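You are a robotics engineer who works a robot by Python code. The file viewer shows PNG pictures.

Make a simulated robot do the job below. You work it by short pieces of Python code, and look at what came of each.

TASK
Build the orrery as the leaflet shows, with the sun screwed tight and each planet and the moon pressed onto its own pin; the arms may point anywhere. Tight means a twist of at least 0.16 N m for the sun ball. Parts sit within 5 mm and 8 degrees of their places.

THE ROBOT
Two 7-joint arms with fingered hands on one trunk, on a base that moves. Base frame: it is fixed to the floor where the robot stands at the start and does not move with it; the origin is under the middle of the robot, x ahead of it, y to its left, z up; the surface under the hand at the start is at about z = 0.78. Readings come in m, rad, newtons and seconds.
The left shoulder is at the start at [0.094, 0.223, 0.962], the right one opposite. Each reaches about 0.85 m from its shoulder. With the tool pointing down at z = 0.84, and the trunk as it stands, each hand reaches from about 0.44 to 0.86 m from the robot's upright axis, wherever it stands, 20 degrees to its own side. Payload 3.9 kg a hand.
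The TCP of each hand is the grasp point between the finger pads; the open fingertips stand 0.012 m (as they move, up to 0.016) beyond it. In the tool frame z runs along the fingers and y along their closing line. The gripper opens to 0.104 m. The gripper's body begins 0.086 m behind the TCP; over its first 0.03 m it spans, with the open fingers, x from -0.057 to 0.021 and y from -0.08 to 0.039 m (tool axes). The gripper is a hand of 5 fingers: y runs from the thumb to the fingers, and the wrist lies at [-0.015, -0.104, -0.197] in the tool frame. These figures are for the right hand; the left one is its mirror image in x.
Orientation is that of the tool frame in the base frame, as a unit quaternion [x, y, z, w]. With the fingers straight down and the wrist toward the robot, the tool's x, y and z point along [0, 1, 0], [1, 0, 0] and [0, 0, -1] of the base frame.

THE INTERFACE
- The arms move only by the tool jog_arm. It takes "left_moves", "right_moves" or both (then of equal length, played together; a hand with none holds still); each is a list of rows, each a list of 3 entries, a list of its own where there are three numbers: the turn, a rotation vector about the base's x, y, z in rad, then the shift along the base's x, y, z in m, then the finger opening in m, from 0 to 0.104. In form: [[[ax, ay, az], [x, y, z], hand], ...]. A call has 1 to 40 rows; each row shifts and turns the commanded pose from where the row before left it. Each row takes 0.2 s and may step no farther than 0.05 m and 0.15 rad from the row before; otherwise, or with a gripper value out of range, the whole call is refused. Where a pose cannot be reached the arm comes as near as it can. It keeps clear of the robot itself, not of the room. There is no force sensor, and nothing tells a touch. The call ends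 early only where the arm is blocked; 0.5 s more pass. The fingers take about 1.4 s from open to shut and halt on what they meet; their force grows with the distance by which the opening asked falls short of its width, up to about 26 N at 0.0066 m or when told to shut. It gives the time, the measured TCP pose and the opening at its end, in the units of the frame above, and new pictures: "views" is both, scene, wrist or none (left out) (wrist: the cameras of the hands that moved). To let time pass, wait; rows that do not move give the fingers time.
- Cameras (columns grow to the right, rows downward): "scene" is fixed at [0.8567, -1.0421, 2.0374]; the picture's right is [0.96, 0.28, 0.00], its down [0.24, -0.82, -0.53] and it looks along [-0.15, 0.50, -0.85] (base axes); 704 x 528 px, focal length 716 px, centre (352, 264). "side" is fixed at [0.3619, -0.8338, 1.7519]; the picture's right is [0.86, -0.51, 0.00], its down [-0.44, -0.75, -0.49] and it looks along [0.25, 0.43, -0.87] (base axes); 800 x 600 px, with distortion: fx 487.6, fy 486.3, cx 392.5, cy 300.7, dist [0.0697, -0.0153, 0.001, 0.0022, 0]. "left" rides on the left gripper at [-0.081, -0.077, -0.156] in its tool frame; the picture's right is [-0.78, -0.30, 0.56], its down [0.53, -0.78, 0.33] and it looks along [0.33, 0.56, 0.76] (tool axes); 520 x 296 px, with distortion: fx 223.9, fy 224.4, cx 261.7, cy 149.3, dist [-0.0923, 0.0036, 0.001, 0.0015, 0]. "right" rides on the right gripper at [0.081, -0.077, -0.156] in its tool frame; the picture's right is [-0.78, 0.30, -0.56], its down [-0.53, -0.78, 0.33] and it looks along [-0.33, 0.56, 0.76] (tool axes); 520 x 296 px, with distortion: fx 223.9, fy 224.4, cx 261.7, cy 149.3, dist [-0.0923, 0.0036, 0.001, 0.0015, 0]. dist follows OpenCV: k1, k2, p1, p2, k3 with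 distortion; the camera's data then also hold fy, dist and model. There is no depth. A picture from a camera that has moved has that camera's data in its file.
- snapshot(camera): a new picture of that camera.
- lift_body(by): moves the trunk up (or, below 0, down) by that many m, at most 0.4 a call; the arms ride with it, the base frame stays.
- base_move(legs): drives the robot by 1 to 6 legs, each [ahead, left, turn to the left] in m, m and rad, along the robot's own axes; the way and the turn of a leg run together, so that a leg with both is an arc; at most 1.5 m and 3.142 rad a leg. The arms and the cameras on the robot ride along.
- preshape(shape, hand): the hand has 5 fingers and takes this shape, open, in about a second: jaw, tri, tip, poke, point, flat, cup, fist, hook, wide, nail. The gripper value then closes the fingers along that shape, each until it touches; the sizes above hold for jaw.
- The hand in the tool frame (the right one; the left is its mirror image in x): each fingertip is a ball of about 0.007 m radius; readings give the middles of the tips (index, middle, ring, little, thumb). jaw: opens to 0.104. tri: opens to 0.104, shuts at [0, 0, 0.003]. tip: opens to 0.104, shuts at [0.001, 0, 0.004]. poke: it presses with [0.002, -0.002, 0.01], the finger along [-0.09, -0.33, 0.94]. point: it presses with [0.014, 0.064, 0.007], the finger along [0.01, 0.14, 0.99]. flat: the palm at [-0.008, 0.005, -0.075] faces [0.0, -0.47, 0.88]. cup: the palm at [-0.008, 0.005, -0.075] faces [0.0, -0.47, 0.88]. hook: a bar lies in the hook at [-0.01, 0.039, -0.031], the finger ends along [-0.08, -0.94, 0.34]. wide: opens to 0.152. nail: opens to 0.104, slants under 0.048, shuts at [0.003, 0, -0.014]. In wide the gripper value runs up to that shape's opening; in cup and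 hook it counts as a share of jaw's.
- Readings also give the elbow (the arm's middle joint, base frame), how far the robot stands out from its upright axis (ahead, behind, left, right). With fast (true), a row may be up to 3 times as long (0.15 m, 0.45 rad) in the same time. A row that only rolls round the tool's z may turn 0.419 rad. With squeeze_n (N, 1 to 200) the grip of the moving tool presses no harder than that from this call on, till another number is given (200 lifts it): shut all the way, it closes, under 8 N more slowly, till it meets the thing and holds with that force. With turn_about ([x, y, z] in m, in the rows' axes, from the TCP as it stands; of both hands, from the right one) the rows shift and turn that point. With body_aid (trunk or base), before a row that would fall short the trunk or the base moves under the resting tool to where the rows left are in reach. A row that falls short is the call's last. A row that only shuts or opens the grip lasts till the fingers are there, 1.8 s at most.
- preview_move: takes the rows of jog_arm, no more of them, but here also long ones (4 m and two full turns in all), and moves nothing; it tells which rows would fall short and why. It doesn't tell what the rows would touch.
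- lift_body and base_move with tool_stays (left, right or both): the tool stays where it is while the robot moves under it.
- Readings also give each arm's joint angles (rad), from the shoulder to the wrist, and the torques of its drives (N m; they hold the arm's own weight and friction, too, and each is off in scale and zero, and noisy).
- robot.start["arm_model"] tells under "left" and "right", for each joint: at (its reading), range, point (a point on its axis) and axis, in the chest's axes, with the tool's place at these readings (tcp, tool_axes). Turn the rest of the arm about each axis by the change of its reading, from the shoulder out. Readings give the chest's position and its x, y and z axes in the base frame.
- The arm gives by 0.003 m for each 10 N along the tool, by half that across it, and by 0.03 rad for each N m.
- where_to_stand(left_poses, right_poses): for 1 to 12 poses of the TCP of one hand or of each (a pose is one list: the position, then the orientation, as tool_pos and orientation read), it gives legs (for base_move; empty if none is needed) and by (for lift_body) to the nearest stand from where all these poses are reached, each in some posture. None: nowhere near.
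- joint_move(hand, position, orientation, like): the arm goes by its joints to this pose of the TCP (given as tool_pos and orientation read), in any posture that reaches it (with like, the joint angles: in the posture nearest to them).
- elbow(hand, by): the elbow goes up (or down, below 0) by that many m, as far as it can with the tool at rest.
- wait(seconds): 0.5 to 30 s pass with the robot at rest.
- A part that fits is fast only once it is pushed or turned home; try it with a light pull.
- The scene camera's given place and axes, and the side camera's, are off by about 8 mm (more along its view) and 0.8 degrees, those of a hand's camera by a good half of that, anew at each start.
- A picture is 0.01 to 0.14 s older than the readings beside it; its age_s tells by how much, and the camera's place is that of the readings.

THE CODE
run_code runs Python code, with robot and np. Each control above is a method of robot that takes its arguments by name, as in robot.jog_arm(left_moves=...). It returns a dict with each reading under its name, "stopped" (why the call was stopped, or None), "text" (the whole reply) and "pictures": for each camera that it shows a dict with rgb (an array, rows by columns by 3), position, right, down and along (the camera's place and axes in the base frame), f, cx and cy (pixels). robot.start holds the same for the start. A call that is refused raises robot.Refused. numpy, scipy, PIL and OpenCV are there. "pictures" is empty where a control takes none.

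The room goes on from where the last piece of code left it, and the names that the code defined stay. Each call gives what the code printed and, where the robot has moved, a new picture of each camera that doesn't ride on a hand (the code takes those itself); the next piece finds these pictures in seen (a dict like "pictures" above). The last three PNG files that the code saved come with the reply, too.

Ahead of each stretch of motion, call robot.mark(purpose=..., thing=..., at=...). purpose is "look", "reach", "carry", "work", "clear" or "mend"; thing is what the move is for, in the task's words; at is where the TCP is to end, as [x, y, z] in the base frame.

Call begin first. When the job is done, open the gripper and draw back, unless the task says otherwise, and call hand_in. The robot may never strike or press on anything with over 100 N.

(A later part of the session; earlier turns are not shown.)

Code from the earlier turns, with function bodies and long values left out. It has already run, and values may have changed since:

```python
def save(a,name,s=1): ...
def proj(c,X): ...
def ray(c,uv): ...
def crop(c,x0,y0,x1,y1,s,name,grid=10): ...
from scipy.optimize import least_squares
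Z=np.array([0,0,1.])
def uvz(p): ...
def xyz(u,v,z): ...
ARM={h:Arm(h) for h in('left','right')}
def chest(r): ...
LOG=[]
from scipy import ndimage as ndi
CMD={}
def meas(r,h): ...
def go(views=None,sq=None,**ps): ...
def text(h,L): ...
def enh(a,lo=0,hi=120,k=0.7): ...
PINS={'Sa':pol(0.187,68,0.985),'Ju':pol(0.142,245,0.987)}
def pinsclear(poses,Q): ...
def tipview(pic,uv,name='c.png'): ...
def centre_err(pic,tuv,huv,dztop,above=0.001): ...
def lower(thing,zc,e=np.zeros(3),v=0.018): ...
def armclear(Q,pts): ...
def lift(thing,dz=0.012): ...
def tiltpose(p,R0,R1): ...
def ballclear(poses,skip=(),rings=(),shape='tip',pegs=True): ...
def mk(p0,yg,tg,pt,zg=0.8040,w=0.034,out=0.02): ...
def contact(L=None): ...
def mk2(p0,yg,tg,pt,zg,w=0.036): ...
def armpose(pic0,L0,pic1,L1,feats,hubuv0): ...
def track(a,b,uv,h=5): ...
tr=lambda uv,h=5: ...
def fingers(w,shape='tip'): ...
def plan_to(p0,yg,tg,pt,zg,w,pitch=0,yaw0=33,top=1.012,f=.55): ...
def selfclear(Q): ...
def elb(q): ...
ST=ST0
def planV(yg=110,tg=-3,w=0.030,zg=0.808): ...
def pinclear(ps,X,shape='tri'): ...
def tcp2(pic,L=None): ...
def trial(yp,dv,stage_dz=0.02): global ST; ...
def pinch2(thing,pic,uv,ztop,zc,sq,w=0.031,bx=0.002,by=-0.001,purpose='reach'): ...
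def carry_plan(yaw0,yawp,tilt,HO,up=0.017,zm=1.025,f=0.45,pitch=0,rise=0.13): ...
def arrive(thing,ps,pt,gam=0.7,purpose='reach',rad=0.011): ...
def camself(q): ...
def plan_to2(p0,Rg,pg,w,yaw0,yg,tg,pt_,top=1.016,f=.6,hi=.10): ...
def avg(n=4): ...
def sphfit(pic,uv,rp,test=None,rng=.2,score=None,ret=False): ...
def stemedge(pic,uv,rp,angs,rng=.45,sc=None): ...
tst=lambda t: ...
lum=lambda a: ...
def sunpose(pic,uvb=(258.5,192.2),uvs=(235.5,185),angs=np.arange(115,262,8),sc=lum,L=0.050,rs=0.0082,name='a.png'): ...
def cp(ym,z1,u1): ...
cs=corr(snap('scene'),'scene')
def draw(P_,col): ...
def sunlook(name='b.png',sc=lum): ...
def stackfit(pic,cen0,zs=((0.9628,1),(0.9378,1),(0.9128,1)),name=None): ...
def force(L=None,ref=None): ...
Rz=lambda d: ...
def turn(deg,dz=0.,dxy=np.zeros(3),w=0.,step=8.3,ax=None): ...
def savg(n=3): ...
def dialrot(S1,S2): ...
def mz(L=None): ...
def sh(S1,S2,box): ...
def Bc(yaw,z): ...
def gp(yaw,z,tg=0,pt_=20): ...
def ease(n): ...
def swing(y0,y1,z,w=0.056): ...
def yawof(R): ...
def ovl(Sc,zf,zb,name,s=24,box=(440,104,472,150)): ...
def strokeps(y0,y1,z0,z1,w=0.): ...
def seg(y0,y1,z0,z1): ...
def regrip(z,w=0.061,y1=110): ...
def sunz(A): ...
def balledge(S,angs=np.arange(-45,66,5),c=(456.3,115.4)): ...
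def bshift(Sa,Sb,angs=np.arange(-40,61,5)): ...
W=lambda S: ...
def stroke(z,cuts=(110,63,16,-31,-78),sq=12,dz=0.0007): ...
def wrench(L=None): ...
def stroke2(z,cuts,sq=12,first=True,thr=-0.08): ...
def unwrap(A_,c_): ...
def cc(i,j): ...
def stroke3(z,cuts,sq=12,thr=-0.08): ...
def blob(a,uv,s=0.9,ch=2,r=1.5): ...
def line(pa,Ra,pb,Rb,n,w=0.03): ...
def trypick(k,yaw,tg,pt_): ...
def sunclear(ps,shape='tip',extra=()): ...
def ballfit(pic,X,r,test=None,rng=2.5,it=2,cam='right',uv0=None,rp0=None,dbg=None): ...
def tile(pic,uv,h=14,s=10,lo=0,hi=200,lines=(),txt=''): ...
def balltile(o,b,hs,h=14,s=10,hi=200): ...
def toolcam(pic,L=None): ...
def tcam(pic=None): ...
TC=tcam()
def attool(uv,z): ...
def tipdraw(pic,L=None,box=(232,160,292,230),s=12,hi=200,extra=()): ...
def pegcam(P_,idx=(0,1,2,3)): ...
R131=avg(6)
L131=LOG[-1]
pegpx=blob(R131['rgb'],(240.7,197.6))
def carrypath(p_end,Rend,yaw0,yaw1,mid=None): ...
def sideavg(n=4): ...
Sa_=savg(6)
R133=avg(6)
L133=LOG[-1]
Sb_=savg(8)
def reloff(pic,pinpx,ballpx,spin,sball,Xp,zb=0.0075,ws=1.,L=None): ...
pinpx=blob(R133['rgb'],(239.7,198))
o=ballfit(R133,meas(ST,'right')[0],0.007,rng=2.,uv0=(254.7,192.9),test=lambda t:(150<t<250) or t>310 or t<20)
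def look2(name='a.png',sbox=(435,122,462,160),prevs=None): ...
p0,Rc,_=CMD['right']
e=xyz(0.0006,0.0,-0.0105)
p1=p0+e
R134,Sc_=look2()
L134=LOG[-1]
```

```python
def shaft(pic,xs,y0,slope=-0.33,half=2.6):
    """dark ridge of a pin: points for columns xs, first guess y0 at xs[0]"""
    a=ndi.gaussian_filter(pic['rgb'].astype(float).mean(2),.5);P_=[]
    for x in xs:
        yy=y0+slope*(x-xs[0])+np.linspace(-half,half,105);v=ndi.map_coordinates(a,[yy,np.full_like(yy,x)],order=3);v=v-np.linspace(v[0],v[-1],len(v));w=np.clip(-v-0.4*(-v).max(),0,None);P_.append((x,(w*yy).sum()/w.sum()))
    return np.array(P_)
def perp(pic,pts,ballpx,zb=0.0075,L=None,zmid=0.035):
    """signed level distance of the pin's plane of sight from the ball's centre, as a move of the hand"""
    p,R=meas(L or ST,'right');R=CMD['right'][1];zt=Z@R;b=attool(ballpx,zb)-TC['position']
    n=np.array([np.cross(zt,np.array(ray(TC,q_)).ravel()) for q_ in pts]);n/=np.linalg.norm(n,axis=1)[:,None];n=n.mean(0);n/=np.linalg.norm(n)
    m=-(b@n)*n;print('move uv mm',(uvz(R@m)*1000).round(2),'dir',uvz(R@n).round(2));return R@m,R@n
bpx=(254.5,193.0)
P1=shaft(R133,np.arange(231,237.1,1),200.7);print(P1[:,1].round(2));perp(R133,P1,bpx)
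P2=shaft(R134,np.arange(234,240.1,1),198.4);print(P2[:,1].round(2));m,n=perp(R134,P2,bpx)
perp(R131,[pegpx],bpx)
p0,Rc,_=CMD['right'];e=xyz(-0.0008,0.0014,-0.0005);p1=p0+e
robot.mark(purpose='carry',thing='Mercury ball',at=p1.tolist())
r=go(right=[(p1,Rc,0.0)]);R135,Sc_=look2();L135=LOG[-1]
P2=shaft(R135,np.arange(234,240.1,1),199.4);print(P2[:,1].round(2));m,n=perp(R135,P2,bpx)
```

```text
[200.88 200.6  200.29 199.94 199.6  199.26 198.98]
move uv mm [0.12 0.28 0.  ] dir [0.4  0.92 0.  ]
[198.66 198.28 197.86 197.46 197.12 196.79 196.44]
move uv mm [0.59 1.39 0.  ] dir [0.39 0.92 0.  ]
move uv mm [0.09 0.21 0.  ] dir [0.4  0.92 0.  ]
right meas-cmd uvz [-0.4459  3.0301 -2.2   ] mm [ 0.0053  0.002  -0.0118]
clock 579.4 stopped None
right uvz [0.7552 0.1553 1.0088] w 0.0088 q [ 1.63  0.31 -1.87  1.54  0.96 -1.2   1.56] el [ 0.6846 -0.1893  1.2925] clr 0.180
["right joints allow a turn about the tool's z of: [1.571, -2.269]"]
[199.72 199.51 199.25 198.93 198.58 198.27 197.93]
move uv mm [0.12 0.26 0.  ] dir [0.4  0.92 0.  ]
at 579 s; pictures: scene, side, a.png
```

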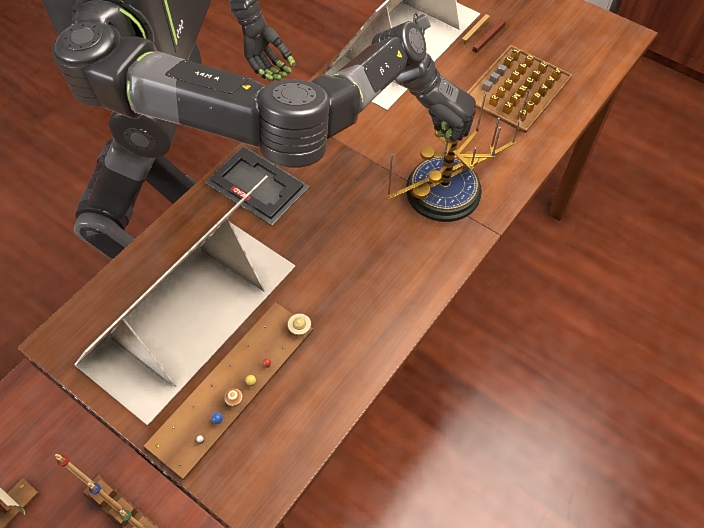

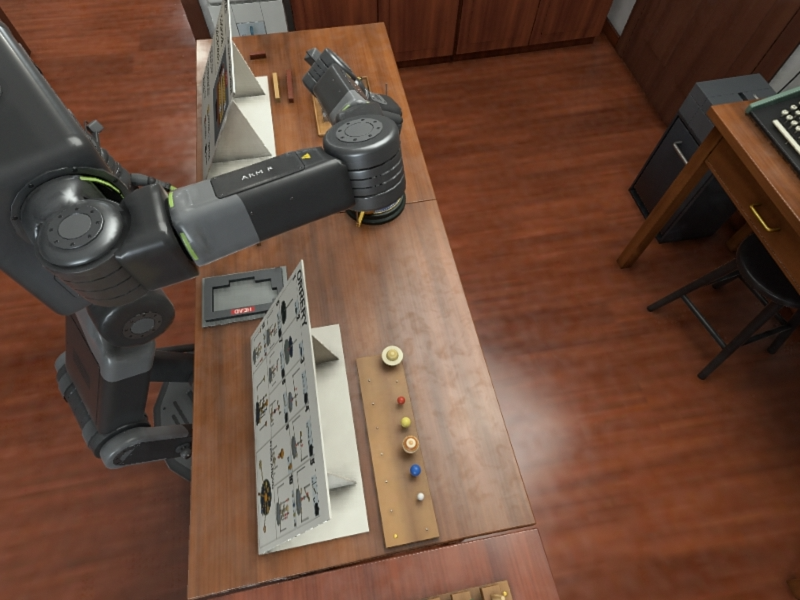

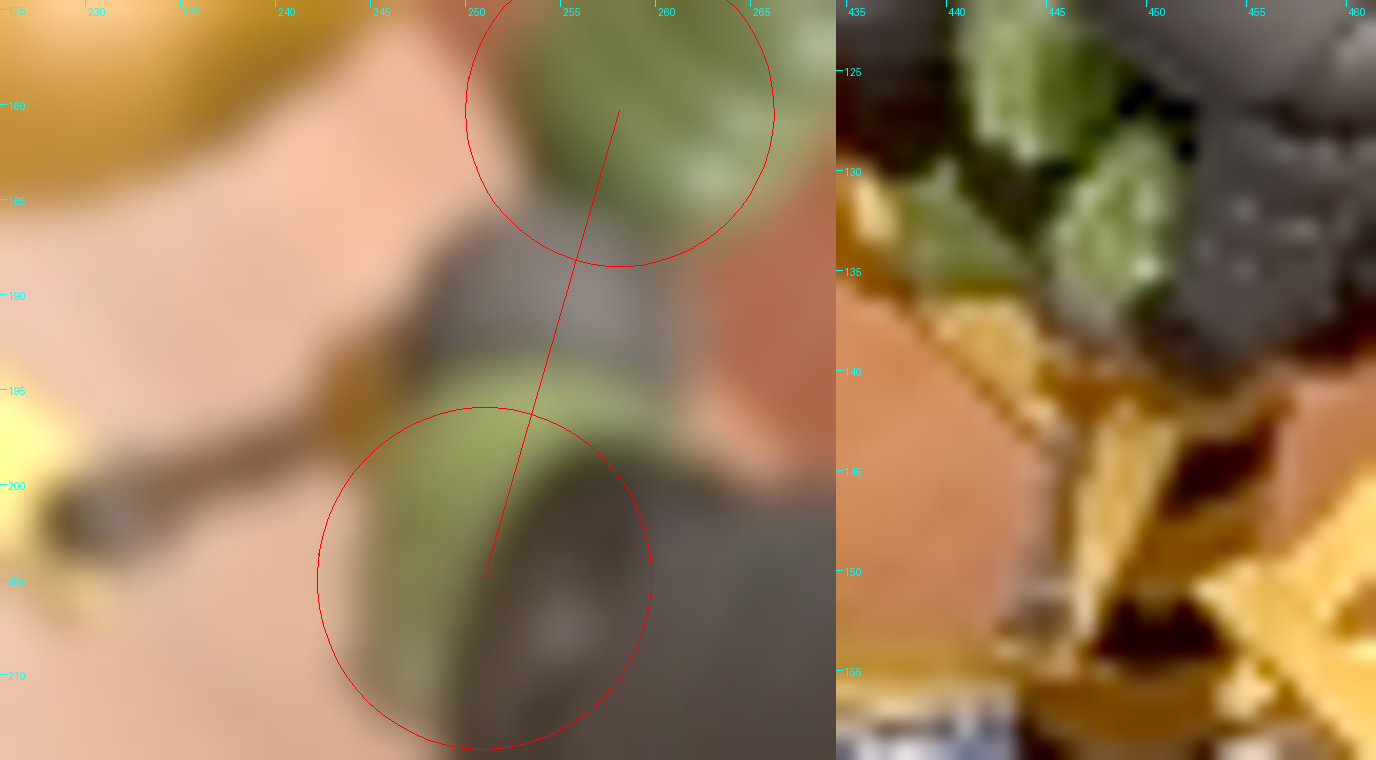

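```python
p0,Rc,_=CMD['right'];e=xyz(-0.0001,0.0,-0.005);p1=p0+e
robot.mark(purpose='work',thing='Mercury ball (press onto its pin)',at=p1.tolist())
r=go(right=[(p0+e*k,Rc,0.0) for k in (.35,.7,1)]);R136,Sc_=look2();L136=LOG[-1];print(ST['right_fingertips'],force(ref=L135).round(2))
P2=shaft(R136,np.arange(236,240.1,1),199.);print(P2[:,1].round(2));m,n=perp(R136,P2,bpx)
def held(P_,uv0=(254.7,192.9),r=0.007,test=lambda t:(150<t<250) or t>310 or t<20):
    o=ballfit(P_,meas(ST,'right')[0],r,rng=2.5,uv0=uv0,test=test);print('ball px',o['uv'].round(2),o['n'],round(o['al']*224,2));return o['uv']
for P_ in (R133,R134,R135,R136): held(P_)
```

```text
right meas-cmd uvz [-0.6014  1.9791 -1.7   ] mm [ 0.0043  0.0047 -0.0089]
clock 580.2 stopped None
right uvz [0.7549 0.1543 1.0043] w 0.0088 q [ 1.62  0.31 -1.88  1.54  0.95 -1.19  1.57] el [ 0.6847 -0.1933  1.288 ] clr 0.178
["right joints allow a turn about the tool's z of: [1.571, -2.269]"]
[[0.0004, 0.0102, 0.004], [-0.0083, -0.0039, -0.0523], [-0.0243, -0.0057, -0.0594], [-0.037, -0.008, -0.0651], [0.0004, -0.0135, 0.0014]] [-0.12  0.26 -0.34 -0.09 -0.06  0.04  0.01]
[199.63 199.17 198.68 198.31 198.02]
move uv mm [0.03 0.07 0.  ] dir [0.4  0.91 0.  ]
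ball px [254.26 193.31] 28 8.03
ball px [254.15 193.34] 27 7.96
ball px [254.12 193.16] 25 7.86
ball px [254.15 193.3 ] 27 7.95
at 580 s; pictures: scene, side, a.png
```

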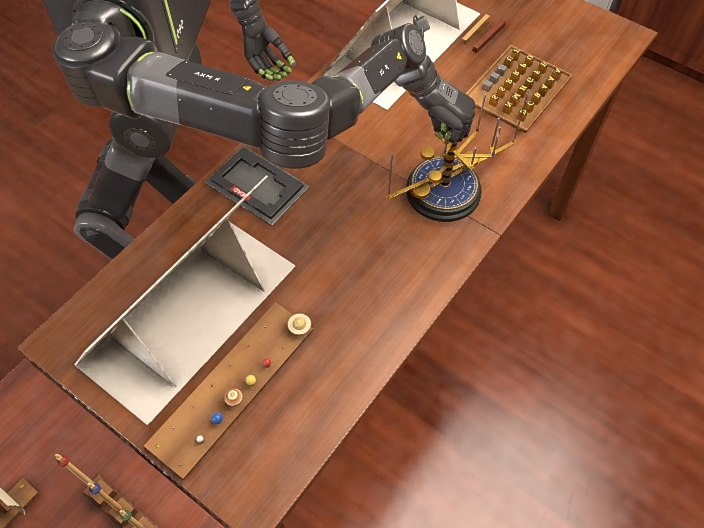

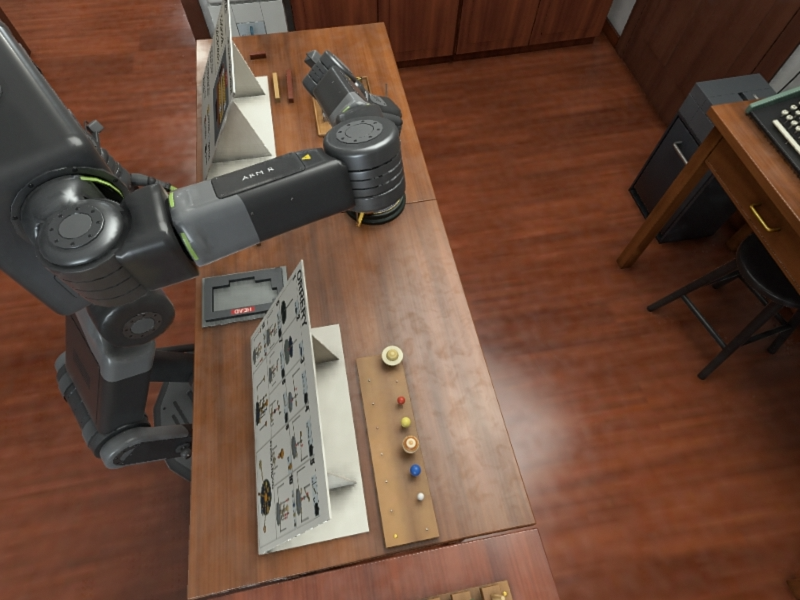

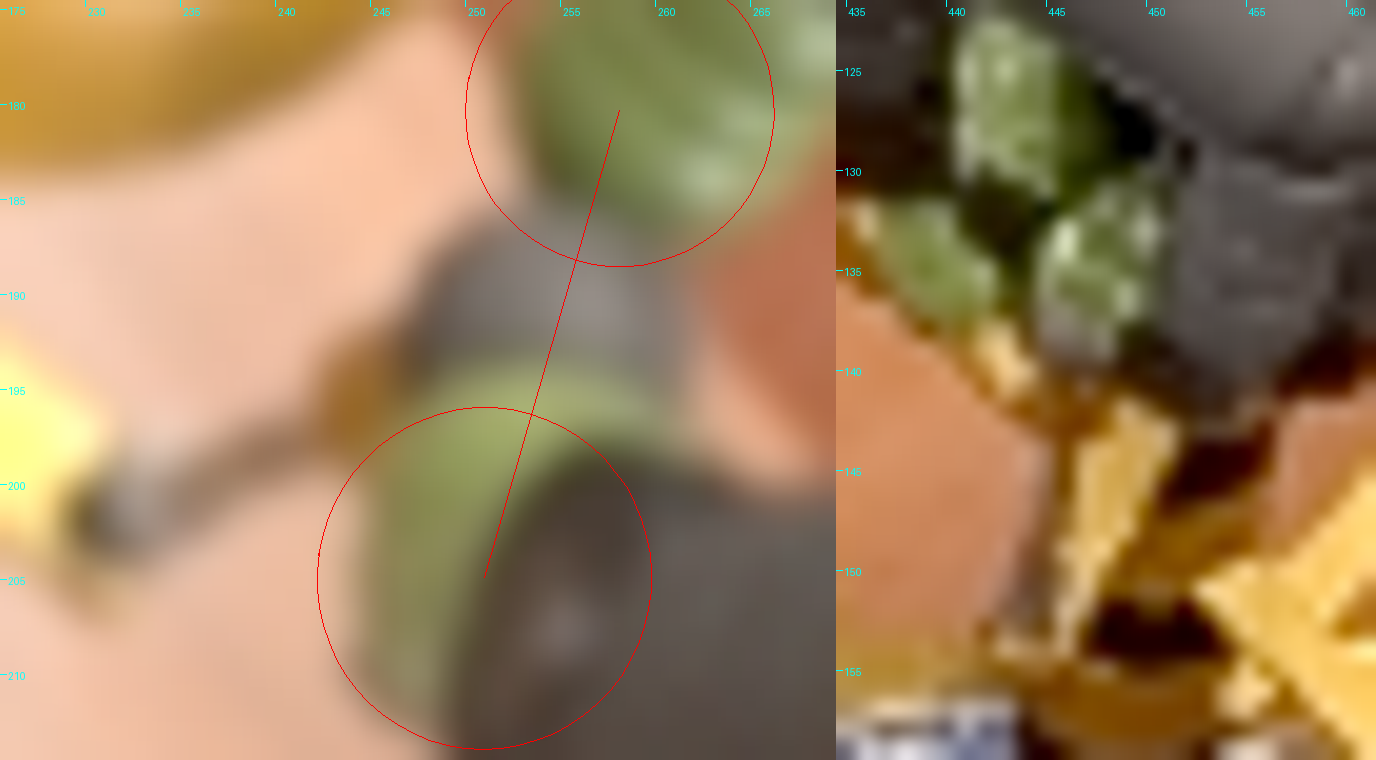

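```python
p0,Rc,_=CMD['right'];e=xyz(0,0.0,-0.003);p1=p0+e
robot.mark(purpose='work',thing='Mercury ball (press onto its pin)',at=p1.tolist())
r=go(right=[(p0+e*k,Rc,0.0) for k in (.5,1)]);R137,Sc_=look2();L137=LOG[-1];print(ST['right_fingertips'],force(ref=L135).round(2));held(R137)
def fz(ref,L=None):
    L=L or ST;refs=ref if isinstance(ref,list) else [ref];d=text('right',L)-np.mean([text('right',x) for x in refs],0);t,R,pts,ax=ARM['right'].fk(np.array(L['right_joint angles']),chest(L))
    A=np.cross(ax,t-pts);w=1/np.array([.5,.5,.4,.3,.15,.12,.05]);x=np.linalg.lstsq(np.vstack([-A*w[:,None],np.diag([.3,.3,.02])]),np.r_[d*w,0,0,0],rcond=None)[0];return uvz(x).round(1)
print(fz([L134,L135]),fz([L134,L135],L136))
```

```text
right meas-cmd uvz [-1.0448  0.8595 -0.5   ] mm [ 0.0069  0.0057 -0.0089]
clock 580.9 stopped None
right uvz [0.7545 0.1532 1.0025] w 0.0088 q [ 1.62  0.31 -1.88  1.54  0.94 -1.19  1.57] el [ 0.6838 -0.1917  1.288 ] clr 0.177
["right joints allow a turn about the tool's z of: [1.571, -2.269]"]
[[0.0004, 0.0102, 0.004], [-0.0083, -0.0039, -0.0523], [-0.0243, -0.0057, -0.0594], [-0.037, -0.008, -0.0651], [0.0004, -0.0135, 0.0014]] [-0.03  0.35 -0.3   0.35 -0.18  0.02  0.06]
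ball px [254.16 193.1 ] 27 7.86
[-0.3 -0.5  0.7] [-0.6 -0.6  1.2]
at 581 s; pictures: scene, side, a.png
```

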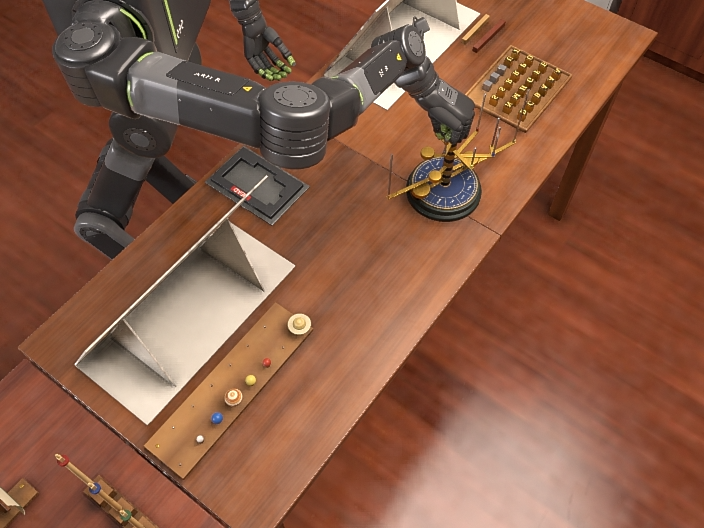

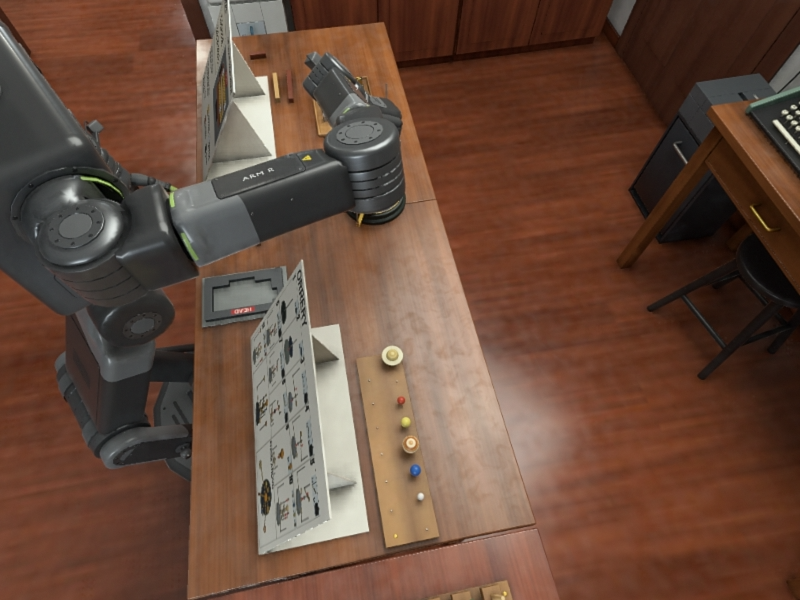

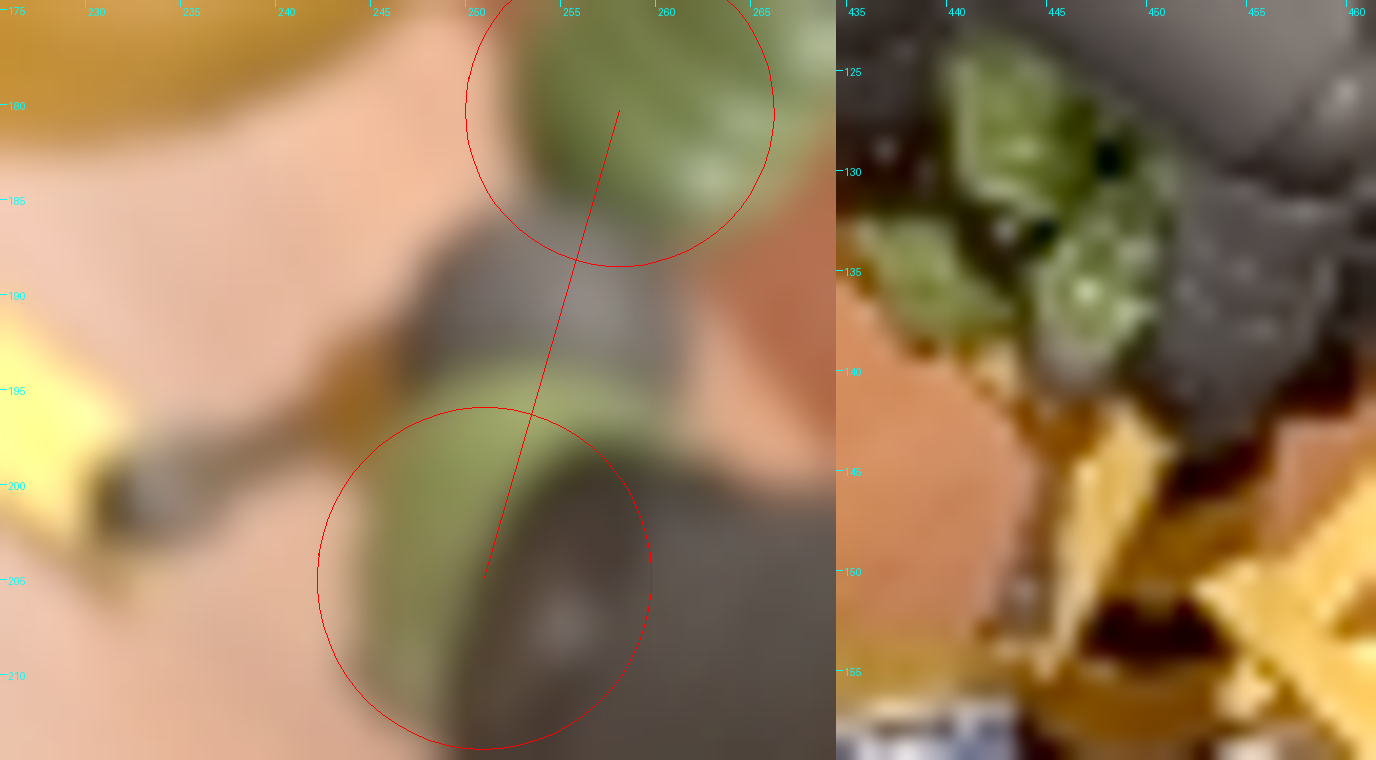

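```python
p0,Rc,_=CMD['right'];e=xyz(0.0002,0.0002,-0.003);p1=p0+e
robot.mark(purpose='work',thing='Mercury ball (press onto its pin)',at=p1.tolist())
r=go(right=[(p0+e*k,Rc,0.0) for k in (.5,1)]);R138,Sc_=look2();L138=LOG[-1];print(ST['right_fingertips'],force(ref=L135).round(2));held(R138);print(fz([L134,L135]))
```

```text
right meas-cmd uvz [-0.3737  1.19   -1.6   ] mm [ 0.0061  0.0039 -0.0089]
clock 581.6 stopped None
right uvz [0.7553 0.1537 0.9984] w 0.0088 q [ 1.61  0.3  -1.88  1.54  0.94 -1.19  1.57] el [ 0.684  -0.1887  1.2848] clr 0.176
["right joints allow a turn about the tool's z of: [1.571, -2.269]"]
[[0.0004, 0.0102, 0.004], [-0.0083, -0.0039, -0.0523], [-0.0243, -0.0057, -0.0594], [-0.037, -0.008, -0.0651], [0.0004, -0.0135, 0.0014]] [-0.15 -0.02 -0.65  0.14 -0.04  0.08  0.06]
ball px [254.49 193.45] 28 7.93
[-0.4 -0.9  1.6]
at 582 s; pictures: scene, side, a.png
```

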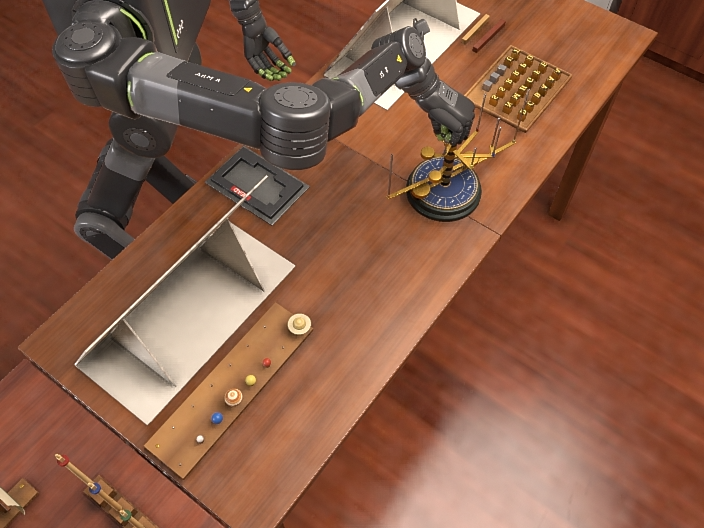

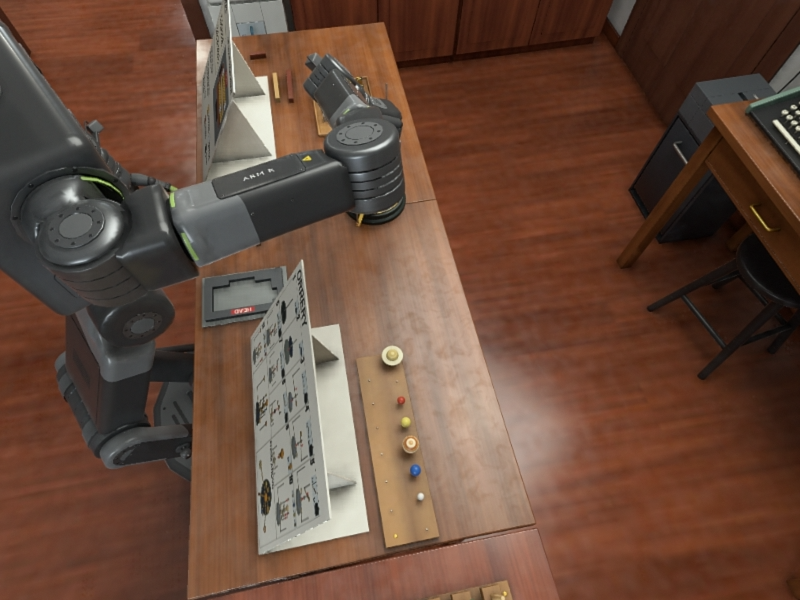

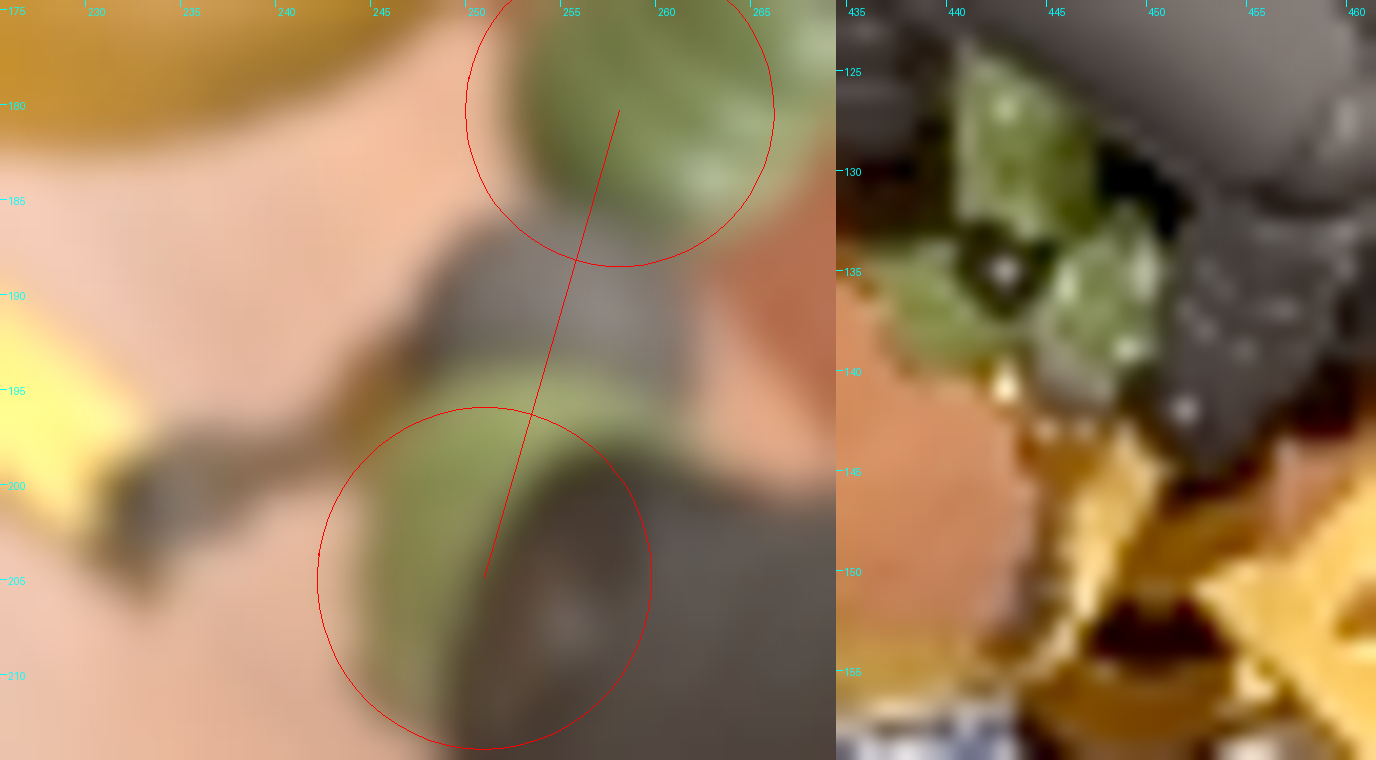

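```python
p0,Rc,_=CMD['right'];e=xyz(0,-0.0003,-0.002);p1=p0+e
robot.mark(purpose='work',thing='Mercury ball (press onto its pin)',at=p1.tolist())
r=go(right=[(p0,Rc,0.0)]+[(p0+e*k,Rc,0.0) for k in (.5,1)],sq=8);R139,Sc_=look2();L139=LOG[-1];print(ST['right_fingertips'],force(ref=L135).round(2));held(R139);print(fz([L134,L135]))
```

```text
right meas-cmd uvz [-0.2025  1.0202  0.3   ] mm [ 0.0071  0.0012 -0.0089]
clock 582.6 stopped None
right uvz [0.7555 0.1532 0.9983] w 0.007 q [ 1.61  0.3  -1.88  1.53  0.94 -1.18  1.57] el [ 0.6851 -0.1921  1.2856] clr 0.175
["right joints allow a turn about the tool's z of: [1.571, -2.269]"]
[[0.0013, 0.0086, 0.0042], [-0.0082, -0.0029, -0.0581], [-0.0252, -0.0042, -0.0648], [-0.0365, -0.0053, -0.0699], [-0.0004, -0.0113, 0.0025]] [-1.4  -0.5  -1.77  0.41  0.34  0.18  0.04]
ball px [254.7  193.55] 22 7.91
[ 0.  -1.2  4.5]
at 583 s; pictures: scene, side, a.png
```

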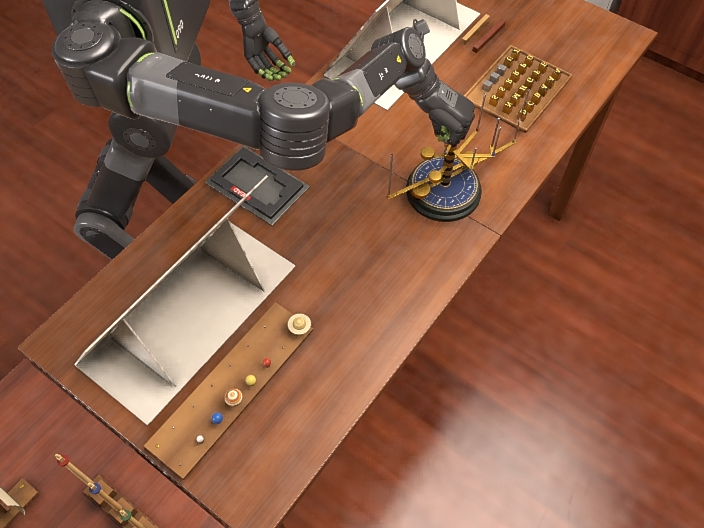

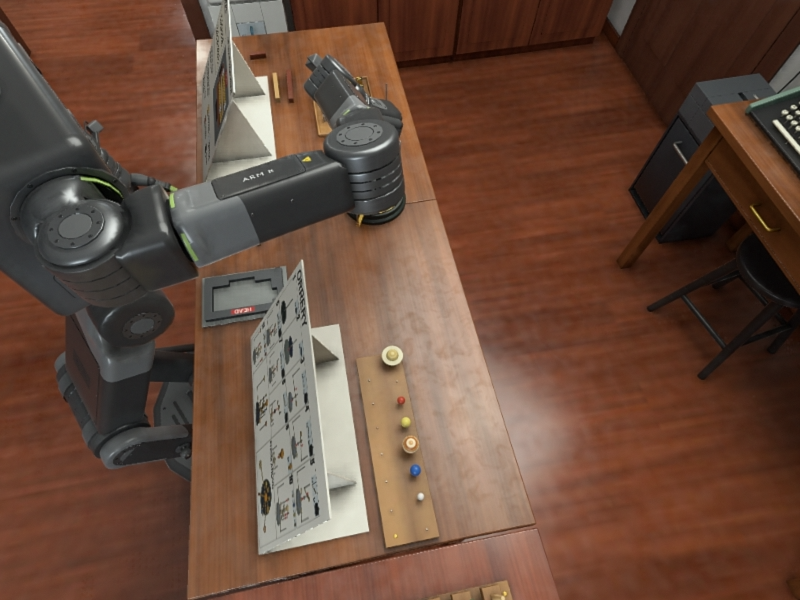

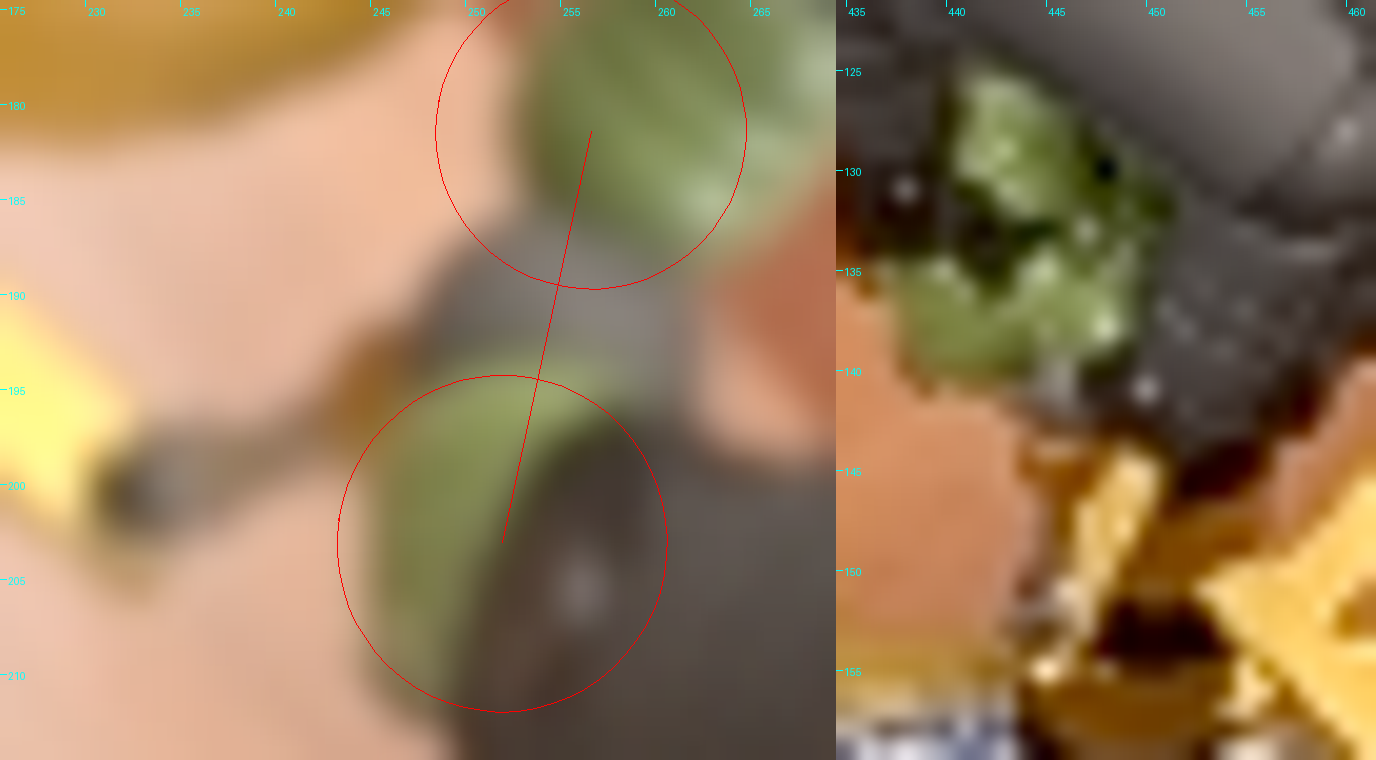

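```python
p0,Rc,_=CMD['right'];e=xyz(0,0,-0.002);p1=p0+e
robot.mark(purpose='work',thing='Mercury ball (press onto its pin)',at=p1.tolist())
r=go(right=[(p0+e*k,Rc,0.0) for k in (.5,1)],sq=10);R140,Sc_=look2();L140=LOG[-1];print(ST['right_fingertips'],force(ref=L135).round(2));held(R140);print(fz([L134,L135]))
def darkblob(P_,uv,s=1.0,r=2.):
    return blob(255-P_['rgb'].mean(2,keepdims=True),uv,s=s,ch=0,r=r)
for P_,uv in ((R135,(228.8,201.8)),(R136,(230,201.7)),(R137,(231,201)),(R138,(231.8,201)),(R139,(231.7,200.5)),(R140,(232.3,200.3))): print(darkblob(P_,uv).round(2))
```

```text
right meas-cmd uvz [-1.323  2.634  1.8  ] mm [ 0.0081 -0.0014 -0.0089]
clock 583.2 stopped None
right uvz [0.7544 0.1548 0.9978] w 0.0073 q [ 1.61  0.3  -1.88  1.54  0.93 -1.19  1.58] el [ 0.6834 -0.1906  1.2833] clr 0.175
["right joints allow a turn about the tool's z of: [1.571, -2.269]"]
[[0.0013, 0.0086, 0.0042], [-0.0083, -0.0017, -0.0589], [-0.0252, -0.0042, -0.0648], [-0.0365, -0.0053, -0.0699], [-0.0004, -0.0113, 0.0025]] [-2.42 -0.97 -2.15  0.63  0.59  0.28  0.08]
ball px [254.76 193.64] 21 7.88
[ 0.4 -1.9  6.3]
[229.3  202.05]
[230.4  202.05]
[231.7  201.25]
[232.55 201.25]
[232.1 200.6]
[232.4  200.05]
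at 583 s; pictures: scene, side, a.png
```

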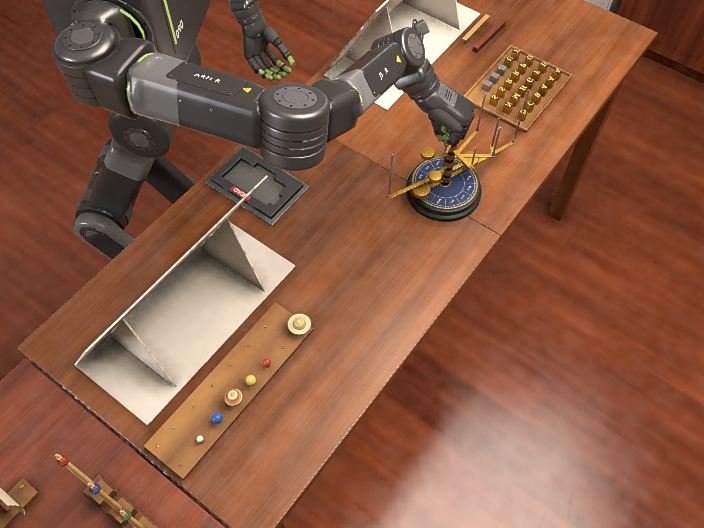

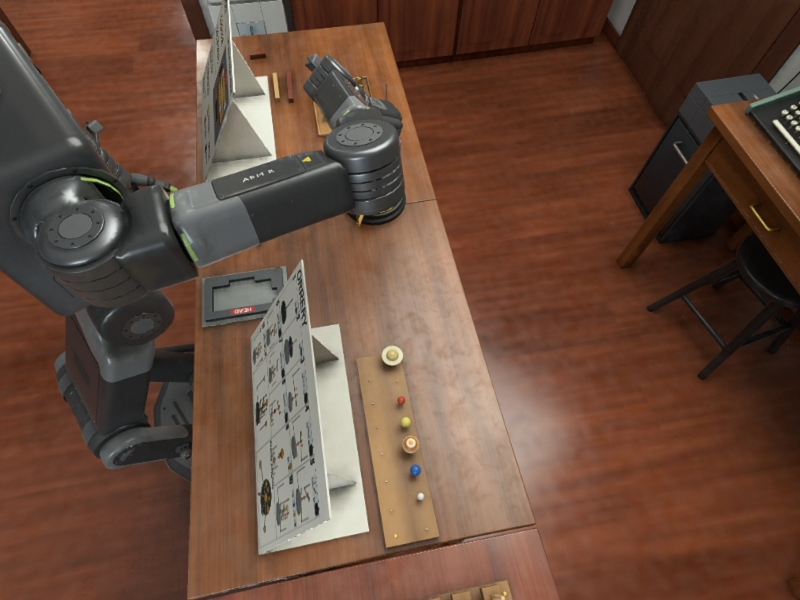

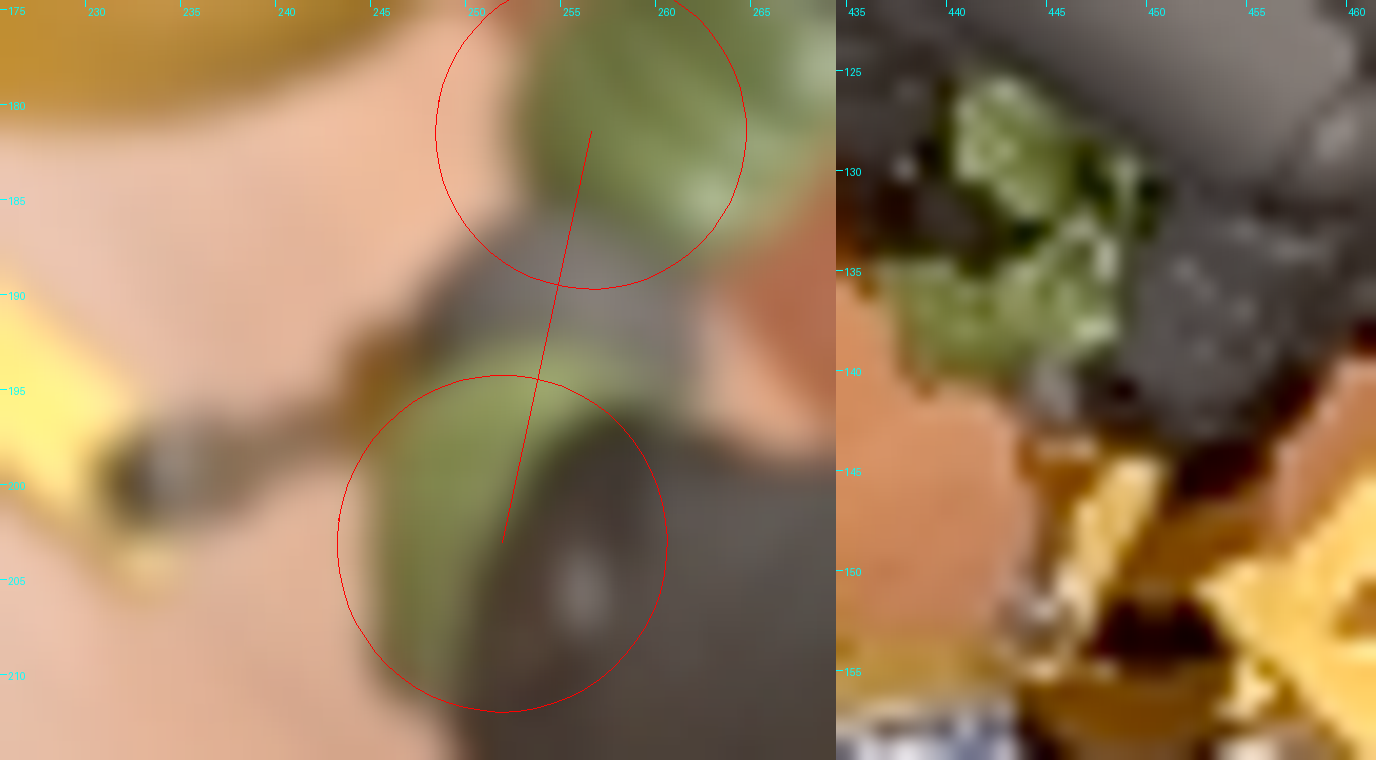

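```python
p0,Rc,_=CMD['right'];e=xyz(0,0,0.0075);p1=p0+e
robot.mark(purpose='work',thing='Mercury ball (light pull to try the fit)',at=p1.tolist())
r=go(right=[(p0+e*.3,Rc,0.0),(p0+e*.55,Rc,0.0)],sq=2);R141,Sd1=look2('b.png');L141=LOG[-1];held(R141);print(fz([L134,L135]),darkblob(R141,(232,200.5)),ST['right_fingertips'])
r=go(right=[(p0+e*.8,Rc,0.0),(p1,Rc,0.0)]);R142,Sd2=look2();L142=LOG[-1];print(ST['right_fingertips'],force(ref=L135).round(2));held(R142);print(fz([L134,L135]),darkblob(R142,(231,201)))
```

```text
right meas-cmd uvz [-1.0402  1.5663 -1.025 ] mm [ 0.0071  0.0012 -0.0075]
clock 584.0 stopped None
right uvz [0.7547 0.1538 0.9991] w 0.0054 q [ 1.61  0.3  -1.88  1.54  0.94 -1.19  1.57] el [ 0.6856 -0.1896  1.2866] clr 0.176
["right joints allow a turn about the tool's z of: [1.571, -2.269]"]
ball px [254.08 193.81] 24 7.96
[ 0.6 -0.7  1.7] [232.2 200.5] [[0.0013, 0.0086, 0.0042], [-0.0086, -0.0029, -0.0561], [-0.0254, -0.0049, -0.0631], [-0.0368, -0.0056, -0.0685], [-0.0002, -0.0132, 0.0023]]
right meas-cmd uvz [-0.1095  2.2249 -2.4   ] mm [ 0.0071  0.0012 -0.0075]
clock 584.8 stopped None
right uvz [0.7556 0.1544 1.0011] w 0.0067 q [ 1.61  0.31 -1.87  1.54  0.94 -1.19  1.57] el [ 0.683  -0.1895  1.2859] clr 0.176
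["right joints allow a turn about the tool's z of: [1.571, -2.269]"]
[[0.0013, 0.0086, 0.0042], [-0.009, -0.0028, -0.0517], [-0.0251, -0.0059, -0.061], [-0.0358, -0.0068, -0.0665], [0.0005, -0.0131, 0.0034]] [ 0.6   0.77  0.11  0.41 -0.06 -0.1   0.03]
ball px [253.58 193.56] 28 7.58
[ 0.4  0.7 -1. ] [232.3 201. ]
at 585 s; pictures: scene, side, b.png, a.png
```

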